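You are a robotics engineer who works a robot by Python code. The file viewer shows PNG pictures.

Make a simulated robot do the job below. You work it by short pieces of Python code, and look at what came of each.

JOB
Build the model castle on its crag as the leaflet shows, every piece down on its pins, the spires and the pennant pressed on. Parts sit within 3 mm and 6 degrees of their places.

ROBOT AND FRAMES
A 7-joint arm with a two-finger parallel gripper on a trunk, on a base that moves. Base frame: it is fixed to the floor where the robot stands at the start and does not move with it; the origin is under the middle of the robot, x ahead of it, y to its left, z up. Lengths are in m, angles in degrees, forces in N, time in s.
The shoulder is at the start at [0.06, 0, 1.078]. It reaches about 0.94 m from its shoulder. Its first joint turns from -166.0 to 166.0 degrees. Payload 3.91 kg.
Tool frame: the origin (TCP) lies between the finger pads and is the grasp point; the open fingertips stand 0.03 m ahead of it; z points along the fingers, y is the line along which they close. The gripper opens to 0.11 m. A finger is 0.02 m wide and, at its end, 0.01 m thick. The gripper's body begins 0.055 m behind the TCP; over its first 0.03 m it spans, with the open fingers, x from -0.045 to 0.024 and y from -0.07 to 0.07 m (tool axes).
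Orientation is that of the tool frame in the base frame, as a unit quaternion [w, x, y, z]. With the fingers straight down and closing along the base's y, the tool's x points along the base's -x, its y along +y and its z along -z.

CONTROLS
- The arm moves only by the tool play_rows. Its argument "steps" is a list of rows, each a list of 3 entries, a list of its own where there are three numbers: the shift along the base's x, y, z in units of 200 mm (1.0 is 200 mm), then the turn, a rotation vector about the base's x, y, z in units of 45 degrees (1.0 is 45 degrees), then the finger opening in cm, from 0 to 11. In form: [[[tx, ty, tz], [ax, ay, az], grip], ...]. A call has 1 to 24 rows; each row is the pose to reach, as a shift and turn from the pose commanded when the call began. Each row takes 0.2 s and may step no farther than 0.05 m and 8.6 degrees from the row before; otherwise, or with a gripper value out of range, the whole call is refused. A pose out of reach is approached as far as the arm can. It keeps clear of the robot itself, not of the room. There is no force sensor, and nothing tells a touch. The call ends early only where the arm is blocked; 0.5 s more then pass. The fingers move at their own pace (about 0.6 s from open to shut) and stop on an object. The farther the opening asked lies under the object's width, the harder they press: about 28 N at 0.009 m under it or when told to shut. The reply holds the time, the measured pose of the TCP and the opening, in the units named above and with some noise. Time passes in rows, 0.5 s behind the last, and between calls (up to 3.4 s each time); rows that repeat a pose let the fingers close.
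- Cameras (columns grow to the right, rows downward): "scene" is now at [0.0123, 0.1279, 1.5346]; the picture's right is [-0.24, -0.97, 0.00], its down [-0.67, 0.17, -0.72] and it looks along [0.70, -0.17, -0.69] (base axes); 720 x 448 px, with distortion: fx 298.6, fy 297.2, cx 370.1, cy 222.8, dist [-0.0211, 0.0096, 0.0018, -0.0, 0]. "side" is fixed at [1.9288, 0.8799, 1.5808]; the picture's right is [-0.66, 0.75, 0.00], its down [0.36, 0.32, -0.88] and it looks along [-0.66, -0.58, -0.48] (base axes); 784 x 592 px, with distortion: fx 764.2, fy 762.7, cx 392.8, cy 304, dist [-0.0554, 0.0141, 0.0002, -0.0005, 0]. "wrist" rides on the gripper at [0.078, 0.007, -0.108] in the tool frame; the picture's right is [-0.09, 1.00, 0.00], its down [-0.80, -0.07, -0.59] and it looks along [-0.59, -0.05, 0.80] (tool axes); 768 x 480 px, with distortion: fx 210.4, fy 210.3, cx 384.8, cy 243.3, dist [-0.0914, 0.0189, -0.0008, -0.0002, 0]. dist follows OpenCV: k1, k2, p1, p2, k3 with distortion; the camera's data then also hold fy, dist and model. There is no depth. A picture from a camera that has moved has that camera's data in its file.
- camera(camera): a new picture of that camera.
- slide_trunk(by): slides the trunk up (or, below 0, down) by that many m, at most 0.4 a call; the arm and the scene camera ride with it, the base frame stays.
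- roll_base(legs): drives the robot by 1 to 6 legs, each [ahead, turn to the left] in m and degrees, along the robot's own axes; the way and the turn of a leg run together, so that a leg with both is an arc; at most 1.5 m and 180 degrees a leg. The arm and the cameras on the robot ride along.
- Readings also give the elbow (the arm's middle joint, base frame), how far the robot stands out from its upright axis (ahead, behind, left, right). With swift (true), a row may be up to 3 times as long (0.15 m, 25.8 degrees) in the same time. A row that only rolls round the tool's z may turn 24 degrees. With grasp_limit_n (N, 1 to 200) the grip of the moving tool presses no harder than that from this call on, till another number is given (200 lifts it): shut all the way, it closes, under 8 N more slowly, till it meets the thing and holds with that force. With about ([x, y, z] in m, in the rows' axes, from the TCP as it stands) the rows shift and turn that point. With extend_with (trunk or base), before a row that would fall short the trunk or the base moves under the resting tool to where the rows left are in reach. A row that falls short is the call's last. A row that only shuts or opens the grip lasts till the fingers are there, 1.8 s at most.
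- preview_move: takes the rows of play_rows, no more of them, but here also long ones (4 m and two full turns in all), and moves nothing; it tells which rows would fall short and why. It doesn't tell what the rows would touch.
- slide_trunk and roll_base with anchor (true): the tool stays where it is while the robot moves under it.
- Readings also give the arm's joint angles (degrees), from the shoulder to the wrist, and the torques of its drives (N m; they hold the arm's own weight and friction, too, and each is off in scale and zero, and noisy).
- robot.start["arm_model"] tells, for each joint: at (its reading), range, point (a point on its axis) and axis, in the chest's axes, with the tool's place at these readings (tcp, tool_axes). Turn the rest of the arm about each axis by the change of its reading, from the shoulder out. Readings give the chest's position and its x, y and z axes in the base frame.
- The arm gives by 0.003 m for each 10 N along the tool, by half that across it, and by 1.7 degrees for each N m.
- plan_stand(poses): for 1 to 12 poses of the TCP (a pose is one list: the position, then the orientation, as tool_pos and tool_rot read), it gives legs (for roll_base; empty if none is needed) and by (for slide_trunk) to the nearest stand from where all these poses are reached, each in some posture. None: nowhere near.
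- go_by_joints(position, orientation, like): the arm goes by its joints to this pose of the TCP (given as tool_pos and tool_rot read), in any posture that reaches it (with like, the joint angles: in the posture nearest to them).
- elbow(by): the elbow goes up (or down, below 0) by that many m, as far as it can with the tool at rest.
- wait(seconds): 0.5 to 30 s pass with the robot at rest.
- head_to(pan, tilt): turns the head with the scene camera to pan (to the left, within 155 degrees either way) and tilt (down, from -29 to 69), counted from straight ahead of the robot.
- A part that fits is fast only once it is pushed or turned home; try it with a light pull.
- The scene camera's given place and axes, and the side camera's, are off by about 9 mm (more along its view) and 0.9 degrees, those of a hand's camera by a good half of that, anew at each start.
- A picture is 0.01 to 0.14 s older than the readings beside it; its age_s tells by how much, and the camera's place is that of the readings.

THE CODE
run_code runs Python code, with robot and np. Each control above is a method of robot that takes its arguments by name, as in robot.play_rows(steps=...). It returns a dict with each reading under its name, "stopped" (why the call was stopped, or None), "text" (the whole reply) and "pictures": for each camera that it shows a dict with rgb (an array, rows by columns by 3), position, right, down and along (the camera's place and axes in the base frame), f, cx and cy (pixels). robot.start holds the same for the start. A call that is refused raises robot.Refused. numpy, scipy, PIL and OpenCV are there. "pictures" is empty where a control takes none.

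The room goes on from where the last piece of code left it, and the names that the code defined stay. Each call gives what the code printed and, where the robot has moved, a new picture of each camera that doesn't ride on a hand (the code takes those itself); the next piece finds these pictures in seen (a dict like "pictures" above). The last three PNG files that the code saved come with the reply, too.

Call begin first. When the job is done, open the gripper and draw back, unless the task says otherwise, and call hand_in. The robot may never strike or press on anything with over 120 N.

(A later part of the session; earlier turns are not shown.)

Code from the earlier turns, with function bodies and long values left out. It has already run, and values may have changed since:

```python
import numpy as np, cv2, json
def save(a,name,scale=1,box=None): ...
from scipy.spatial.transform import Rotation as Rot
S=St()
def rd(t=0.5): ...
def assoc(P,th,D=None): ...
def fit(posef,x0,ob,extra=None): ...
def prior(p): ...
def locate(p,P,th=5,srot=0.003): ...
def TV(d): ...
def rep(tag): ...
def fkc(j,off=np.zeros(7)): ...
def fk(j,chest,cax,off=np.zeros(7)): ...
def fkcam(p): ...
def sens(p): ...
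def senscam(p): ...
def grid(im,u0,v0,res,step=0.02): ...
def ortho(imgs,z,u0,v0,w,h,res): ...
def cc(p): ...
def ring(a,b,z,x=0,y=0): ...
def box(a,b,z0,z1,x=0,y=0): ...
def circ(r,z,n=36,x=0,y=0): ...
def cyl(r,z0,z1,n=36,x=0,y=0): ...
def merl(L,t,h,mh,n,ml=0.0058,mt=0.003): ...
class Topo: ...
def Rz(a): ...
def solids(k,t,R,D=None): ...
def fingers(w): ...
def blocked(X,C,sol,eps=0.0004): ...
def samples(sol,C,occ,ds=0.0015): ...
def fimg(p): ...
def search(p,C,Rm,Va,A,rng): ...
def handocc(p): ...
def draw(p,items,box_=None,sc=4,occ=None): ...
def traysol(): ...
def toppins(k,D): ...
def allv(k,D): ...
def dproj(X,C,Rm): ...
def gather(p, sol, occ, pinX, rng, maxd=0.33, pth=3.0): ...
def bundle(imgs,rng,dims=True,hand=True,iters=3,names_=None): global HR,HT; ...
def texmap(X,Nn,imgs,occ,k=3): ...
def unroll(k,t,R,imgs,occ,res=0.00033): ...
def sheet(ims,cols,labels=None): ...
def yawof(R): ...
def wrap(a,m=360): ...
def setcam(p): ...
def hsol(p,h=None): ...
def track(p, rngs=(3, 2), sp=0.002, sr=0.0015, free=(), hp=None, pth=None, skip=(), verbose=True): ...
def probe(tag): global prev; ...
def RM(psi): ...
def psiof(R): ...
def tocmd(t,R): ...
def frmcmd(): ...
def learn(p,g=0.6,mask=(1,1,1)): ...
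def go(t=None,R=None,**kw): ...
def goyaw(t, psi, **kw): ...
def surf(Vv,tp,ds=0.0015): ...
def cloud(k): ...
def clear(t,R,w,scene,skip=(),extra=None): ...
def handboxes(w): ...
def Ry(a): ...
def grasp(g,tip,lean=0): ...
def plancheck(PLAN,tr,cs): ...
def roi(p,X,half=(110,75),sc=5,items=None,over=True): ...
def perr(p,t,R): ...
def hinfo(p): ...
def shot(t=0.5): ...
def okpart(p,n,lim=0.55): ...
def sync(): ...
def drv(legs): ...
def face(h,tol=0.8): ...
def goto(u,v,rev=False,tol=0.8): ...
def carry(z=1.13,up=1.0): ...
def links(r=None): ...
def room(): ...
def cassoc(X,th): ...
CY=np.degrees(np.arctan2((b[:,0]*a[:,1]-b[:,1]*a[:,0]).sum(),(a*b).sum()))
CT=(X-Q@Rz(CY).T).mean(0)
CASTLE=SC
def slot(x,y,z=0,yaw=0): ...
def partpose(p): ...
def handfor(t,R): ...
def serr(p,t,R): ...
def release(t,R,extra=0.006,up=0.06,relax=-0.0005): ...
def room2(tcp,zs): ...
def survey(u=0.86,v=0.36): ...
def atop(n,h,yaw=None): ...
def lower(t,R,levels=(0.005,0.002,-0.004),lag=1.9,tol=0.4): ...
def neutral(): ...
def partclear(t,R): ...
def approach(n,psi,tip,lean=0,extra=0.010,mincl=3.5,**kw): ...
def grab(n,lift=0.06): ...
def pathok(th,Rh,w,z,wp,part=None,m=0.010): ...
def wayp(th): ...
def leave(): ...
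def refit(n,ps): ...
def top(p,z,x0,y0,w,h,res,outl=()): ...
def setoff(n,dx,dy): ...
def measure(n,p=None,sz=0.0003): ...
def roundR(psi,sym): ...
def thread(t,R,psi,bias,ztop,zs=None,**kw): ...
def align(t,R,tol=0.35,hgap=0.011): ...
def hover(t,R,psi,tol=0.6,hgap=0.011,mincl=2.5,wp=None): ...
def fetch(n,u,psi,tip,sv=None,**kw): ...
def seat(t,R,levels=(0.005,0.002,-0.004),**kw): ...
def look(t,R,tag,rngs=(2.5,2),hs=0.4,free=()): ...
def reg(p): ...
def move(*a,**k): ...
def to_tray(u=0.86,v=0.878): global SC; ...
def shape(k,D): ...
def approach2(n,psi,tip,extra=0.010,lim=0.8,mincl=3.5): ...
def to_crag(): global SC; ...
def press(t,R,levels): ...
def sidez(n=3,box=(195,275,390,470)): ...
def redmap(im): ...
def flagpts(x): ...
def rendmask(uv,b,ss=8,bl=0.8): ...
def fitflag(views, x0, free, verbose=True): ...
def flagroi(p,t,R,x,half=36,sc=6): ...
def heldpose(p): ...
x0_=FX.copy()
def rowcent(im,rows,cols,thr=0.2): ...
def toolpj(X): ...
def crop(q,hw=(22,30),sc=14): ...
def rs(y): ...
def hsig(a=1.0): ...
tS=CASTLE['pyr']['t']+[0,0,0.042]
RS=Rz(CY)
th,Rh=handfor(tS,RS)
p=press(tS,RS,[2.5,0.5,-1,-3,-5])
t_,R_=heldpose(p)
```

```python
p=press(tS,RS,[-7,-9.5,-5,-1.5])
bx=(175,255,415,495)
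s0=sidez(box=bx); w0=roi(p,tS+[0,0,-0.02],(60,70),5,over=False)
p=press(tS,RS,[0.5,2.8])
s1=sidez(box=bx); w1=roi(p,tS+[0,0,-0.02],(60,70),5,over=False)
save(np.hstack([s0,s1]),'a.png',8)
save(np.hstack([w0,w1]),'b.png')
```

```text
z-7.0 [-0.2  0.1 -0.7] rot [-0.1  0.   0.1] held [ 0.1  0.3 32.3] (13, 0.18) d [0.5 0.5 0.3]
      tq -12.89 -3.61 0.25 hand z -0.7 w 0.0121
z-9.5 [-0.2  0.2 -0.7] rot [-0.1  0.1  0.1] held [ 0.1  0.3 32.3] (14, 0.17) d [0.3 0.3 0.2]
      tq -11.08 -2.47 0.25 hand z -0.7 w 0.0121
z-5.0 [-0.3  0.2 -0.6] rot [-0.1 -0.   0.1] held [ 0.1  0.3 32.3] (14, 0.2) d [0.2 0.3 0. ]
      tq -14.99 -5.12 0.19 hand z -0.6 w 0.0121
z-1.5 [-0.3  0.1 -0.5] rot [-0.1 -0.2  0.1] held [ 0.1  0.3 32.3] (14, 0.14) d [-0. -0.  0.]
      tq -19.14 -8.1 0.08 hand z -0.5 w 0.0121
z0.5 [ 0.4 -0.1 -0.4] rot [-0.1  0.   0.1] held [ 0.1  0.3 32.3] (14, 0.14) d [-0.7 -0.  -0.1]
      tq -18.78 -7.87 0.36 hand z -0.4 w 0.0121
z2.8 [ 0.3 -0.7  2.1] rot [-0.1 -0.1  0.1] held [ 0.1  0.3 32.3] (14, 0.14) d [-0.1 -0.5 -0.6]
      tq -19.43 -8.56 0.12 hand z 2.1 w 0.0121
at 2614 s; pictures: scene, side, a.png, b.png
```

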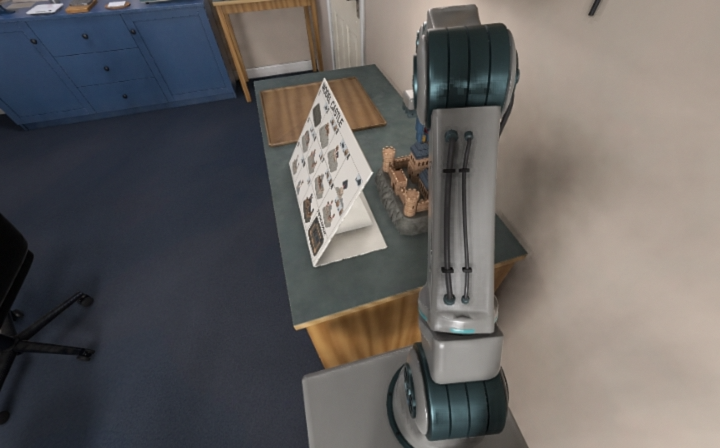

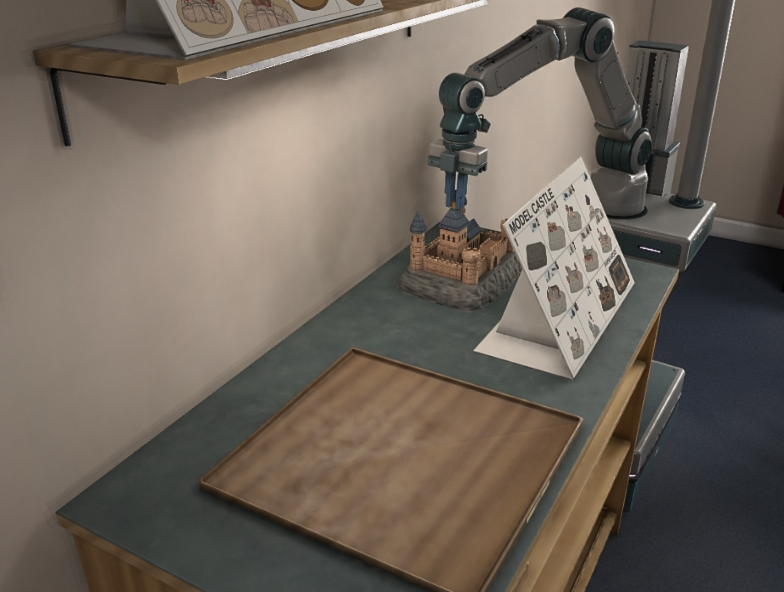

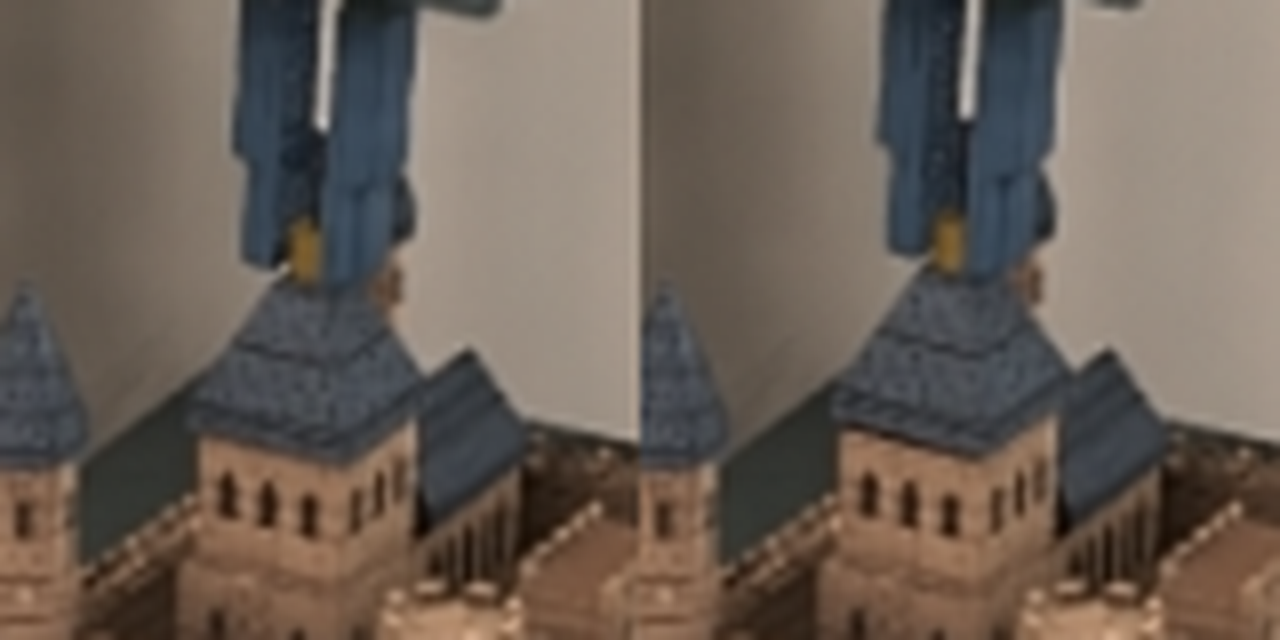

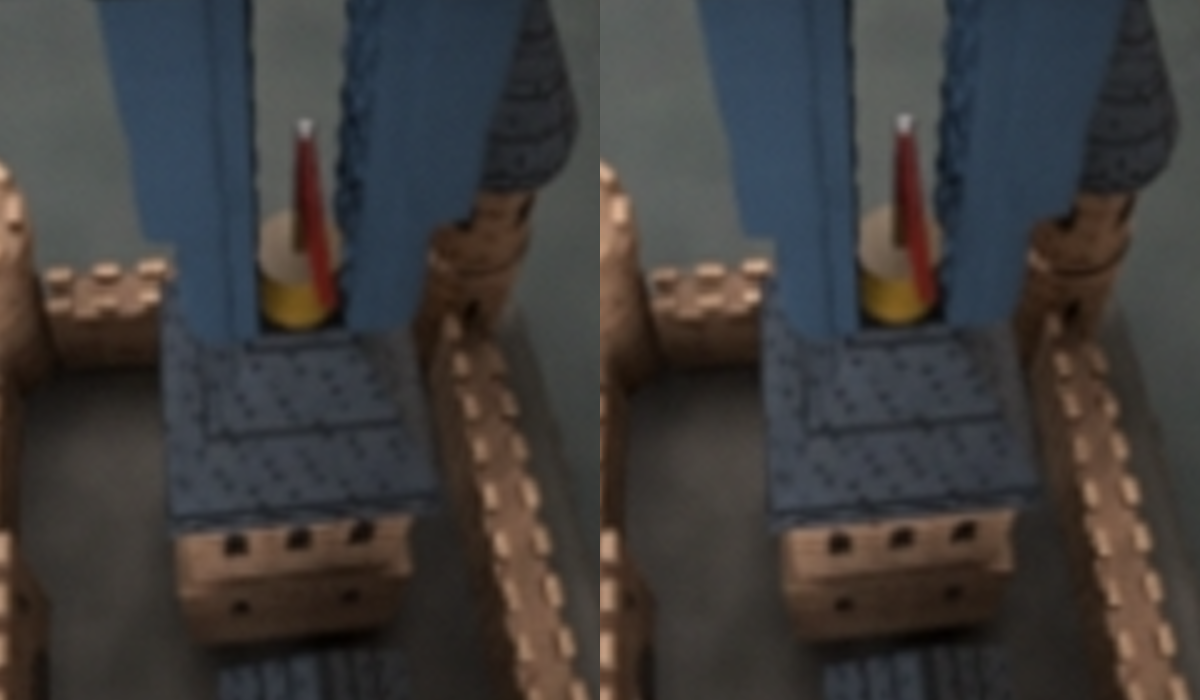

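```python
p=press(tS,RS,[1,-1,-4,-7,-2.5])
tF=tS+[0,0,-0.0005]
p=release(tF,RS,extra=0.012,up=0.052,relax=-0.0007)
print(room())
o=CASTLE['flag']; xf=fitflag([(p,o['t'],Rz(CY))],x0_,[0])
save(np.hstack([roi(p,tS+[0,0,0.0],(70,70),5),flagroi(p,o['t'],Rz(CY),xf,70,5)[::-1,::-1]]),'a.png')
save(sidez(box=(165,245,415,495)),'b.png',8)
```

```text
z1.0 [-0.6  0.2  0.8] rot [-0.1 -0.1  0.1] held [ 0.1  0.3 32.3] (15, 0.17) d [-0.1  0.2 -0.3]
      tq -19.6 -8.64 0.0 hand z 0.8 w 0.0121
z-1.0 [-0.1  0.  -0.4] rot [-0.1 -0.1  0.1] held [ 0.1  0.3 32.3] (15, 0.14) d [ 0.1  0.1 -0.1]
      tq -19.59 -8.26 0.12 hand z -0.4 w 0.0121
z-4.0 [-0.2  0.2 -0.7] rot [-0.2 -0.1  0.1] held [ 0.1  0.3 32.3] (15, 0.17) d [ 0.6 -0.2  0.7]
      tq -16.01 -6.14 0.26 hand z -0.7 w 0.0121
z-7.0 [-0.2  0.2 -0.7] rot [-0.1  0.1  0.1] held [ 0.1  0.3 32.3] (15, 0.18) d [ 0.  -0.1  0.2]
      tq -12.84 -4.12 0.21 hand z -0.7 w 0.0121
z-2.5 [-0.2  0.2 -0.7] rot [-0.2 -0.1  0.1] held [ 0.1  0.3 32.3] (14, 0.18) d [0.4 0.3 0.2]
      tq -17.22 -7.03 0.1 hand z -0.7 w 0.0121
placed flag [-0.12  0.18  0.01] [-0.  0. -0.] (31, 0.11) sd [0.42 0.26 0.3 ]
axis-dist shelf 0.085 leaflet 0.229 wall 0.185
yaw 1.05 [21.25 27.38 37.4  32.71  1.94] rms 0.0669
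at 2625 s; pictures: scene, side, a.png, b.png
```

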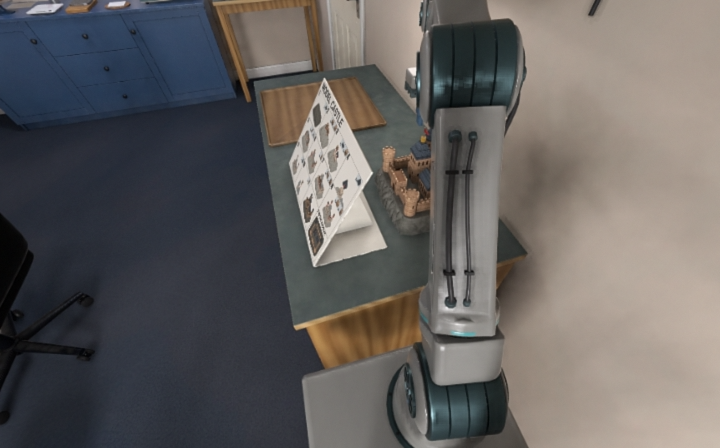

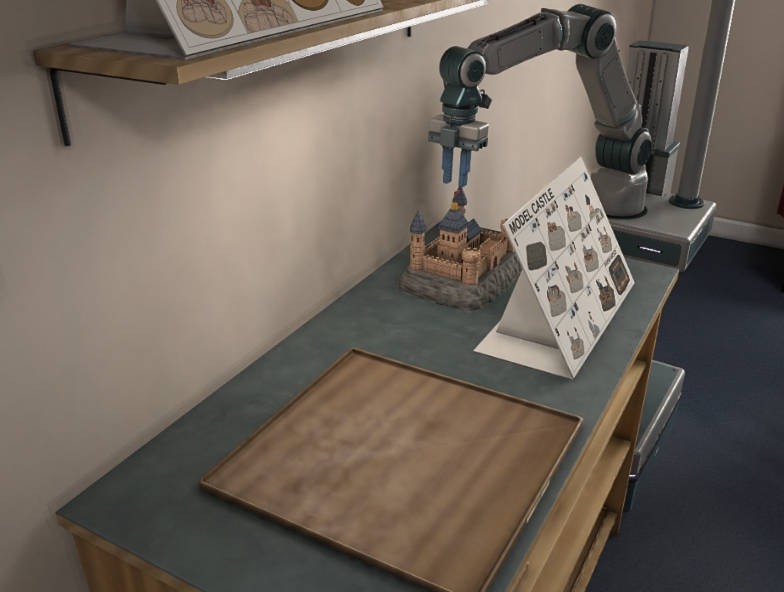

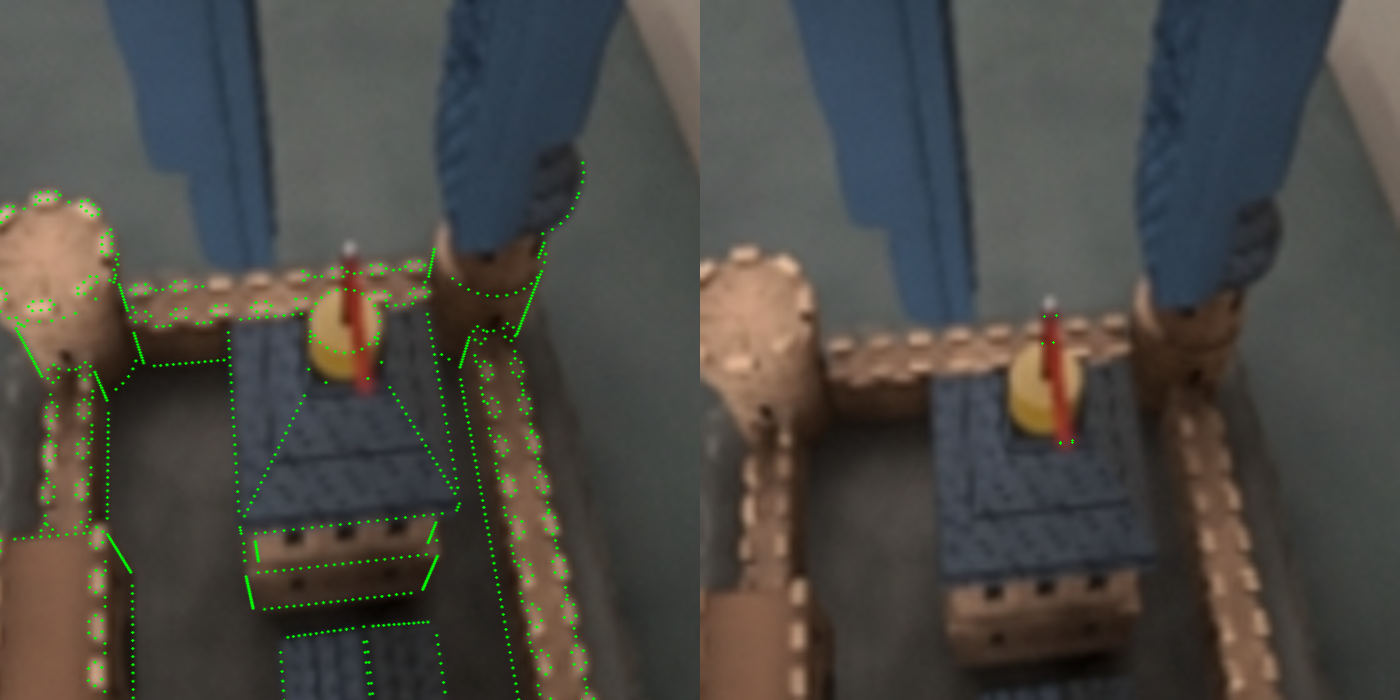

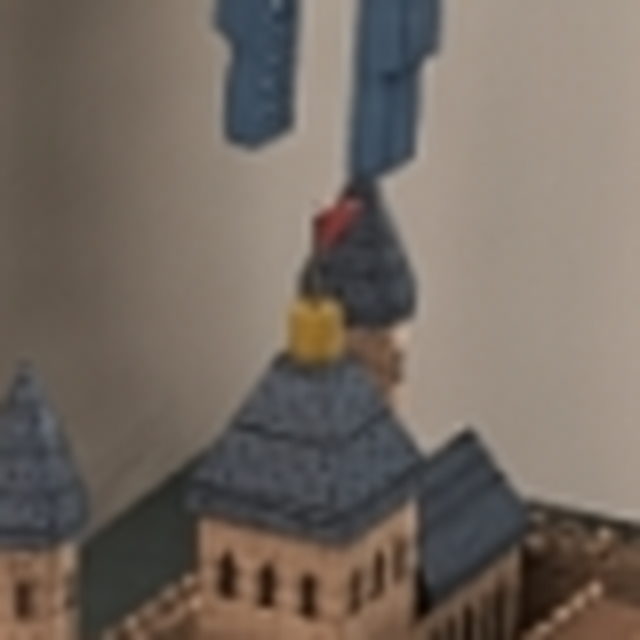

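```python
FIN=[]
go([0.31,0.24,1.075],RM(-2.4),step=0.012); print(room()); FIN.append(track(shot(),(3,2,1.5),verbose=False))
go([0.38,0.24,1.07],step=0.012); print(room()); FIN.append(track(shot(),(3,2,1.5),verbose=False))
go([0.26,0.245,1.06],step=0.012); print(room()); FIN.append(track(shot(),(3,2,1.5),verbose=False))
go([0.19,0.24,1.055],step=0.012); print(room()); FIN.append(track(shot(),(3,2,1.5),verbose=False))
go([0.10,0.22,1.05],step=0.012); go(grip=11,hold=3); print(room()); FIN.append(track(shot(),(3,2,1.5),verbose=False))
import copy
keep={n:(o['t'].copy(),o['R'].copy()) for n,o in CASTLE.items()}
for n,o in CASTLE.items():
    rnd=o['k'] in('tower','turret','spire','flag'); t,R=o['slot']; E=[]
    for p in FIN:
        if p['q'].get(n,(0,0))[0]<18: continue
        q=dict(p); q=track(q,(2.5,1.5),sp=0.0003,sr=0.0005,free={n:[0.0015,0.0015,0.0015,0.01,0.01,1e-5 if rnd else 0.02]},verbose=False)
        E.append(np.r_[Rz(CY).T@(o['t']-t)*1000,Rz(CY).T@np.degrees(Rot.from_matrix(o['R']@R.T).as_rotvec()),q['q'].get(n,(0,9))[1]])
        o['t'],o['R']=keep[n][0].copy(),keep[n][1].copy()
    print('%-6s'%n,len(E),np.median(E,0).round(2) if E else None)
print(len(CASTLE))
save(roi(FIN[2],CT+[0,0,0.04],(200,130),3,over=False),'a.png'); save(roi(FIN[4],CT+[0,0,0.04],(160,100),4,over=False),'b.png')
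save(sidez(4,box=(170,320,385,535)),'c.png',6)
```

```text
axis-dist shelf 0.103 leaflet 0.175 wall 0.252
axis-dist shelf 0.110 leaflet 0.169 wall 0.253
axis-dist shelf 0.113 leaflet 0.160 wall 0.257
axis-dist shelf 0.110 leaflet 0.160 wall 0.253
axis-dist shelf 0.118 leaflet 0.176 wall 0.234
keepL  4 [ 0.27  0.01 -0.34  0.18  0.02 -0.1   0.34]
hall   4 [ 0.67 -0.47 -0.1   0.01  0.02  0.13  0.13]
keepU  3 [ 1.29 -0.47 -0.    0.02  0.01  0.09  0.14]
roof   5 [-0.28 -0.45 -0.19  0.37  0.09  0.23  0.43]
pyr    3 [-0.23  0.56 -0.23  0.01 -0.02 -0.19  0.32]
wl     4 [-0.28 -0.15  0.22  0.08 -0.01 -0.    0.22]
wm1    3 [ 0.19  0.79  0.02 -0.05  0.07  0.14  0.25]
wm2    4 [-0.44 -0.37  0.01 -0.04 -0.13  0.1   0.2 ]
tC     2 [ 0.22  0.53 -0.18  0.06  0.05 -0.    0.28]
tB     2 [-0.38  0.26 -0.11 -0.02 -0.02 -0.    0.48]
tA     4 [-0.5  -0.18 -0.16 -0.01  0.05  0.    0.18]
tD     2 [-0.71  0.28 -0.25  0.01 -0.01  0.    0.18]
ws1    4 [ 0.64  0.58 -0.21  0.01 -0.   -0.04  0.14]
ws2    5 [-0.01  0.35  0.07  0.04  0.04  0.06  0.14]
gate   4 [-0.07  0.42  0.06 -0.02 -0.03  0.07  0.16]
uA     1 [ 0.73  1.8   0.    0.02 -0.03  0.    0.18]
uB     0 None
cB     3 [-0.01 -1.08  0.1   0.04 -0.01 -0.02  0.5 ]
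cA     4 [-0.12 -0.3   0.26  0.03  0.02  0.04  0.38]
sA     3 [ 0.37 -0.   -0.11 -0.   -0.01  0.    0.23]
sB     4 [ 0.08 -0.08 -0.15 -0.07  0.06  0.    0.35]
flag   2 [ 0.01  0.28  0.2   0.02 -0.01 -0.    0.12]
22
at 2639 s; pictures: scene, side, a.png, b.png, c.png
```

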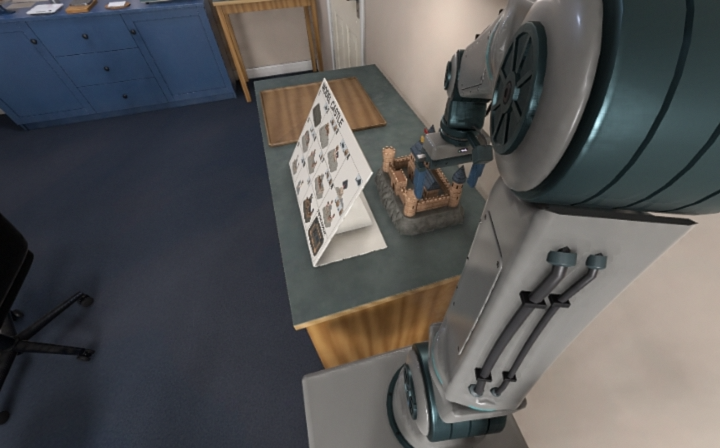

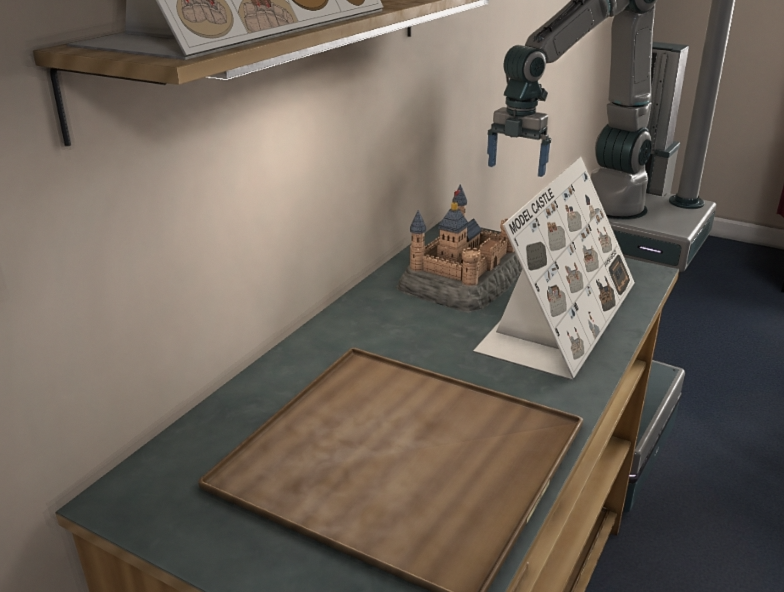

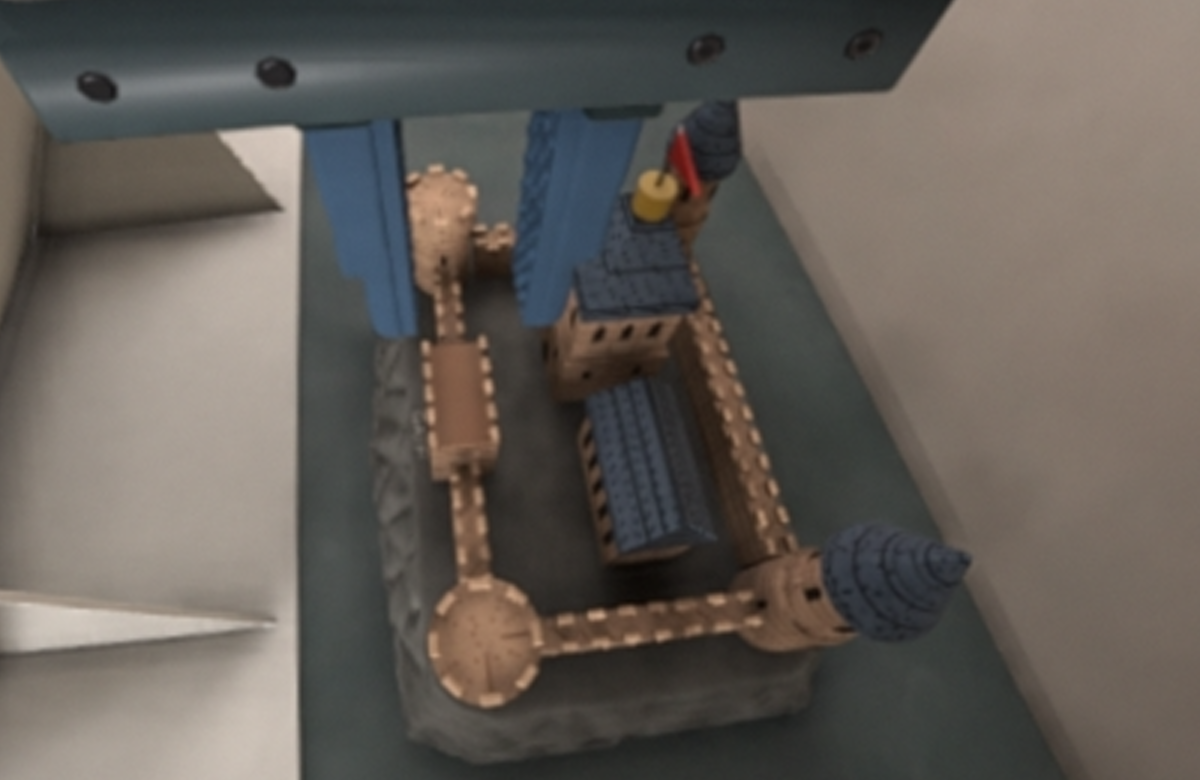

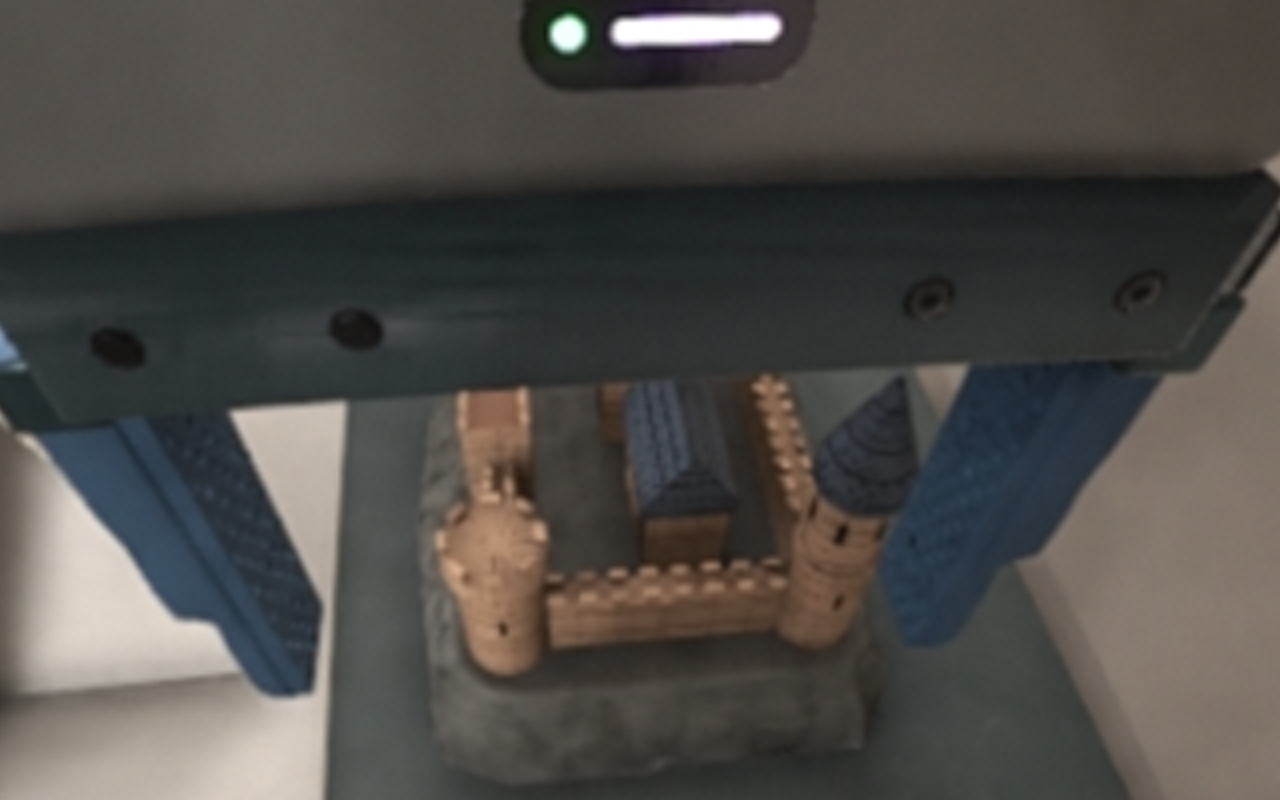

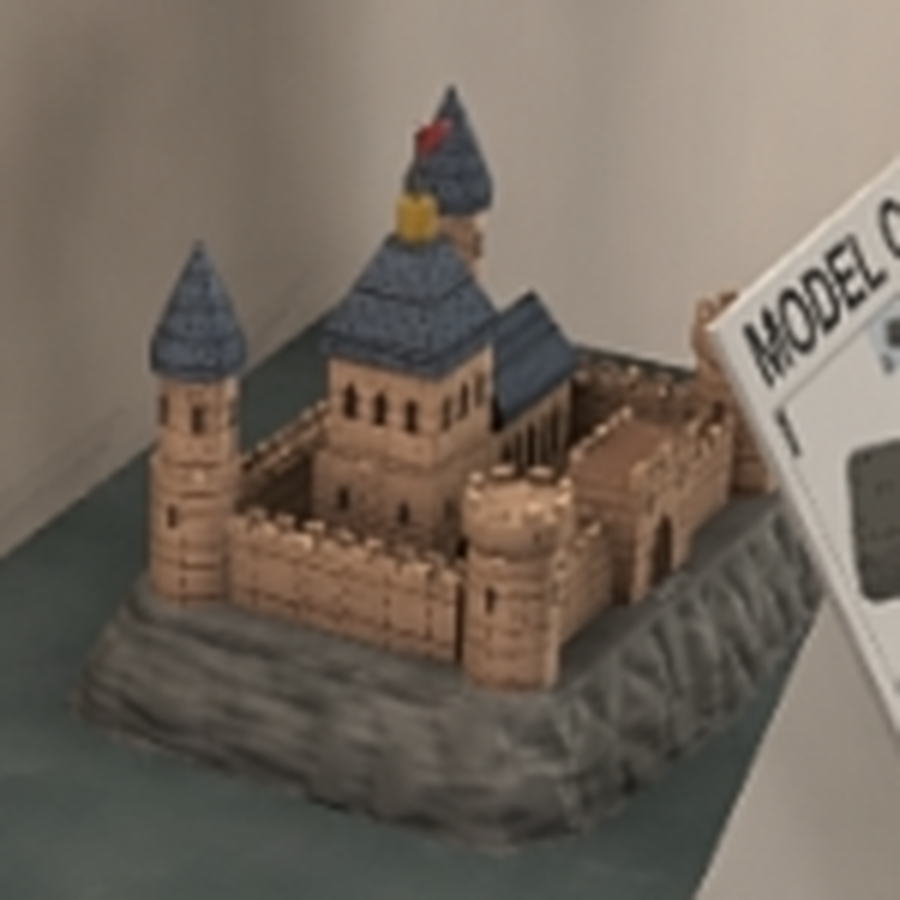

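```python
go([0.06,0.23,1.06],step=0.02); carry(); rd(2.0); print(room(),S.r['width'])
save(sidez(4,box=(170,320,385,535)),'c.png',6)
```

```text
axis-dist shelf 0.185 leaflet 0.194 wall 0.377 0.1101
at 2643 s; pictures: scene, side, c.png
```

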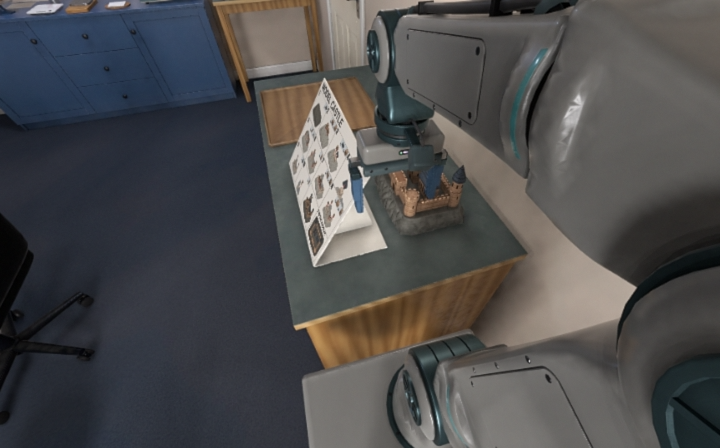

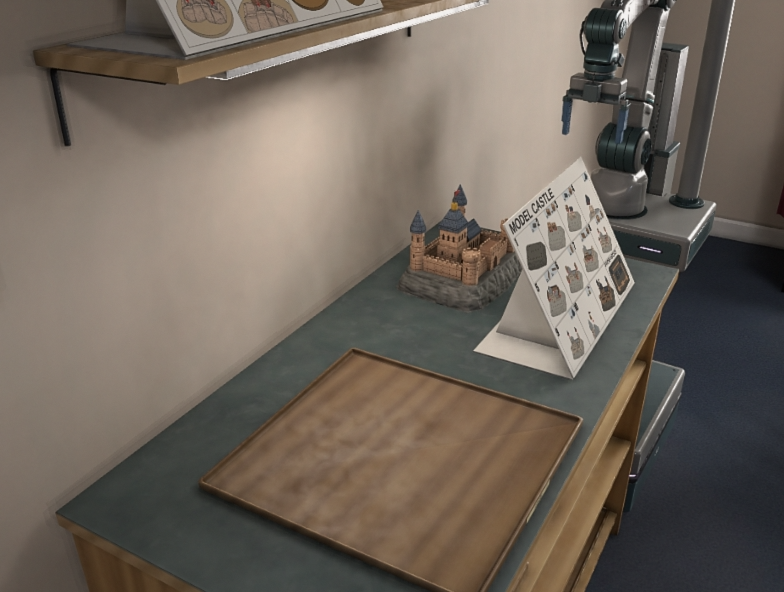

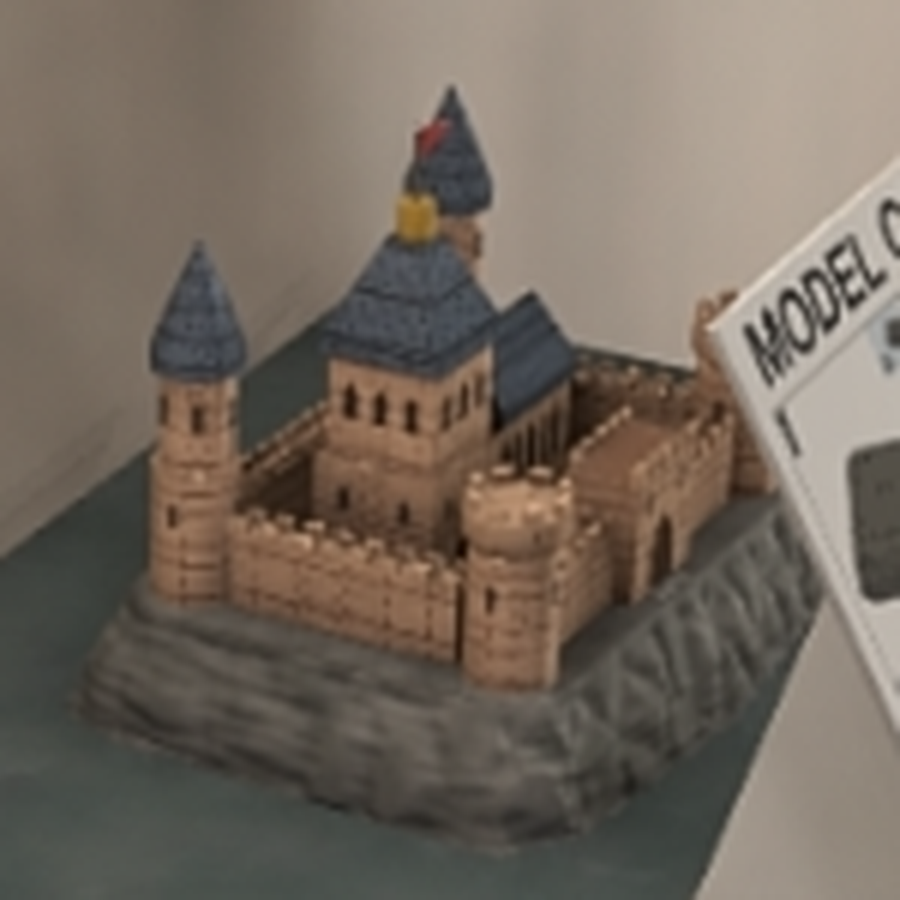

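Request:
hand_in()

```text
Handed in.
```

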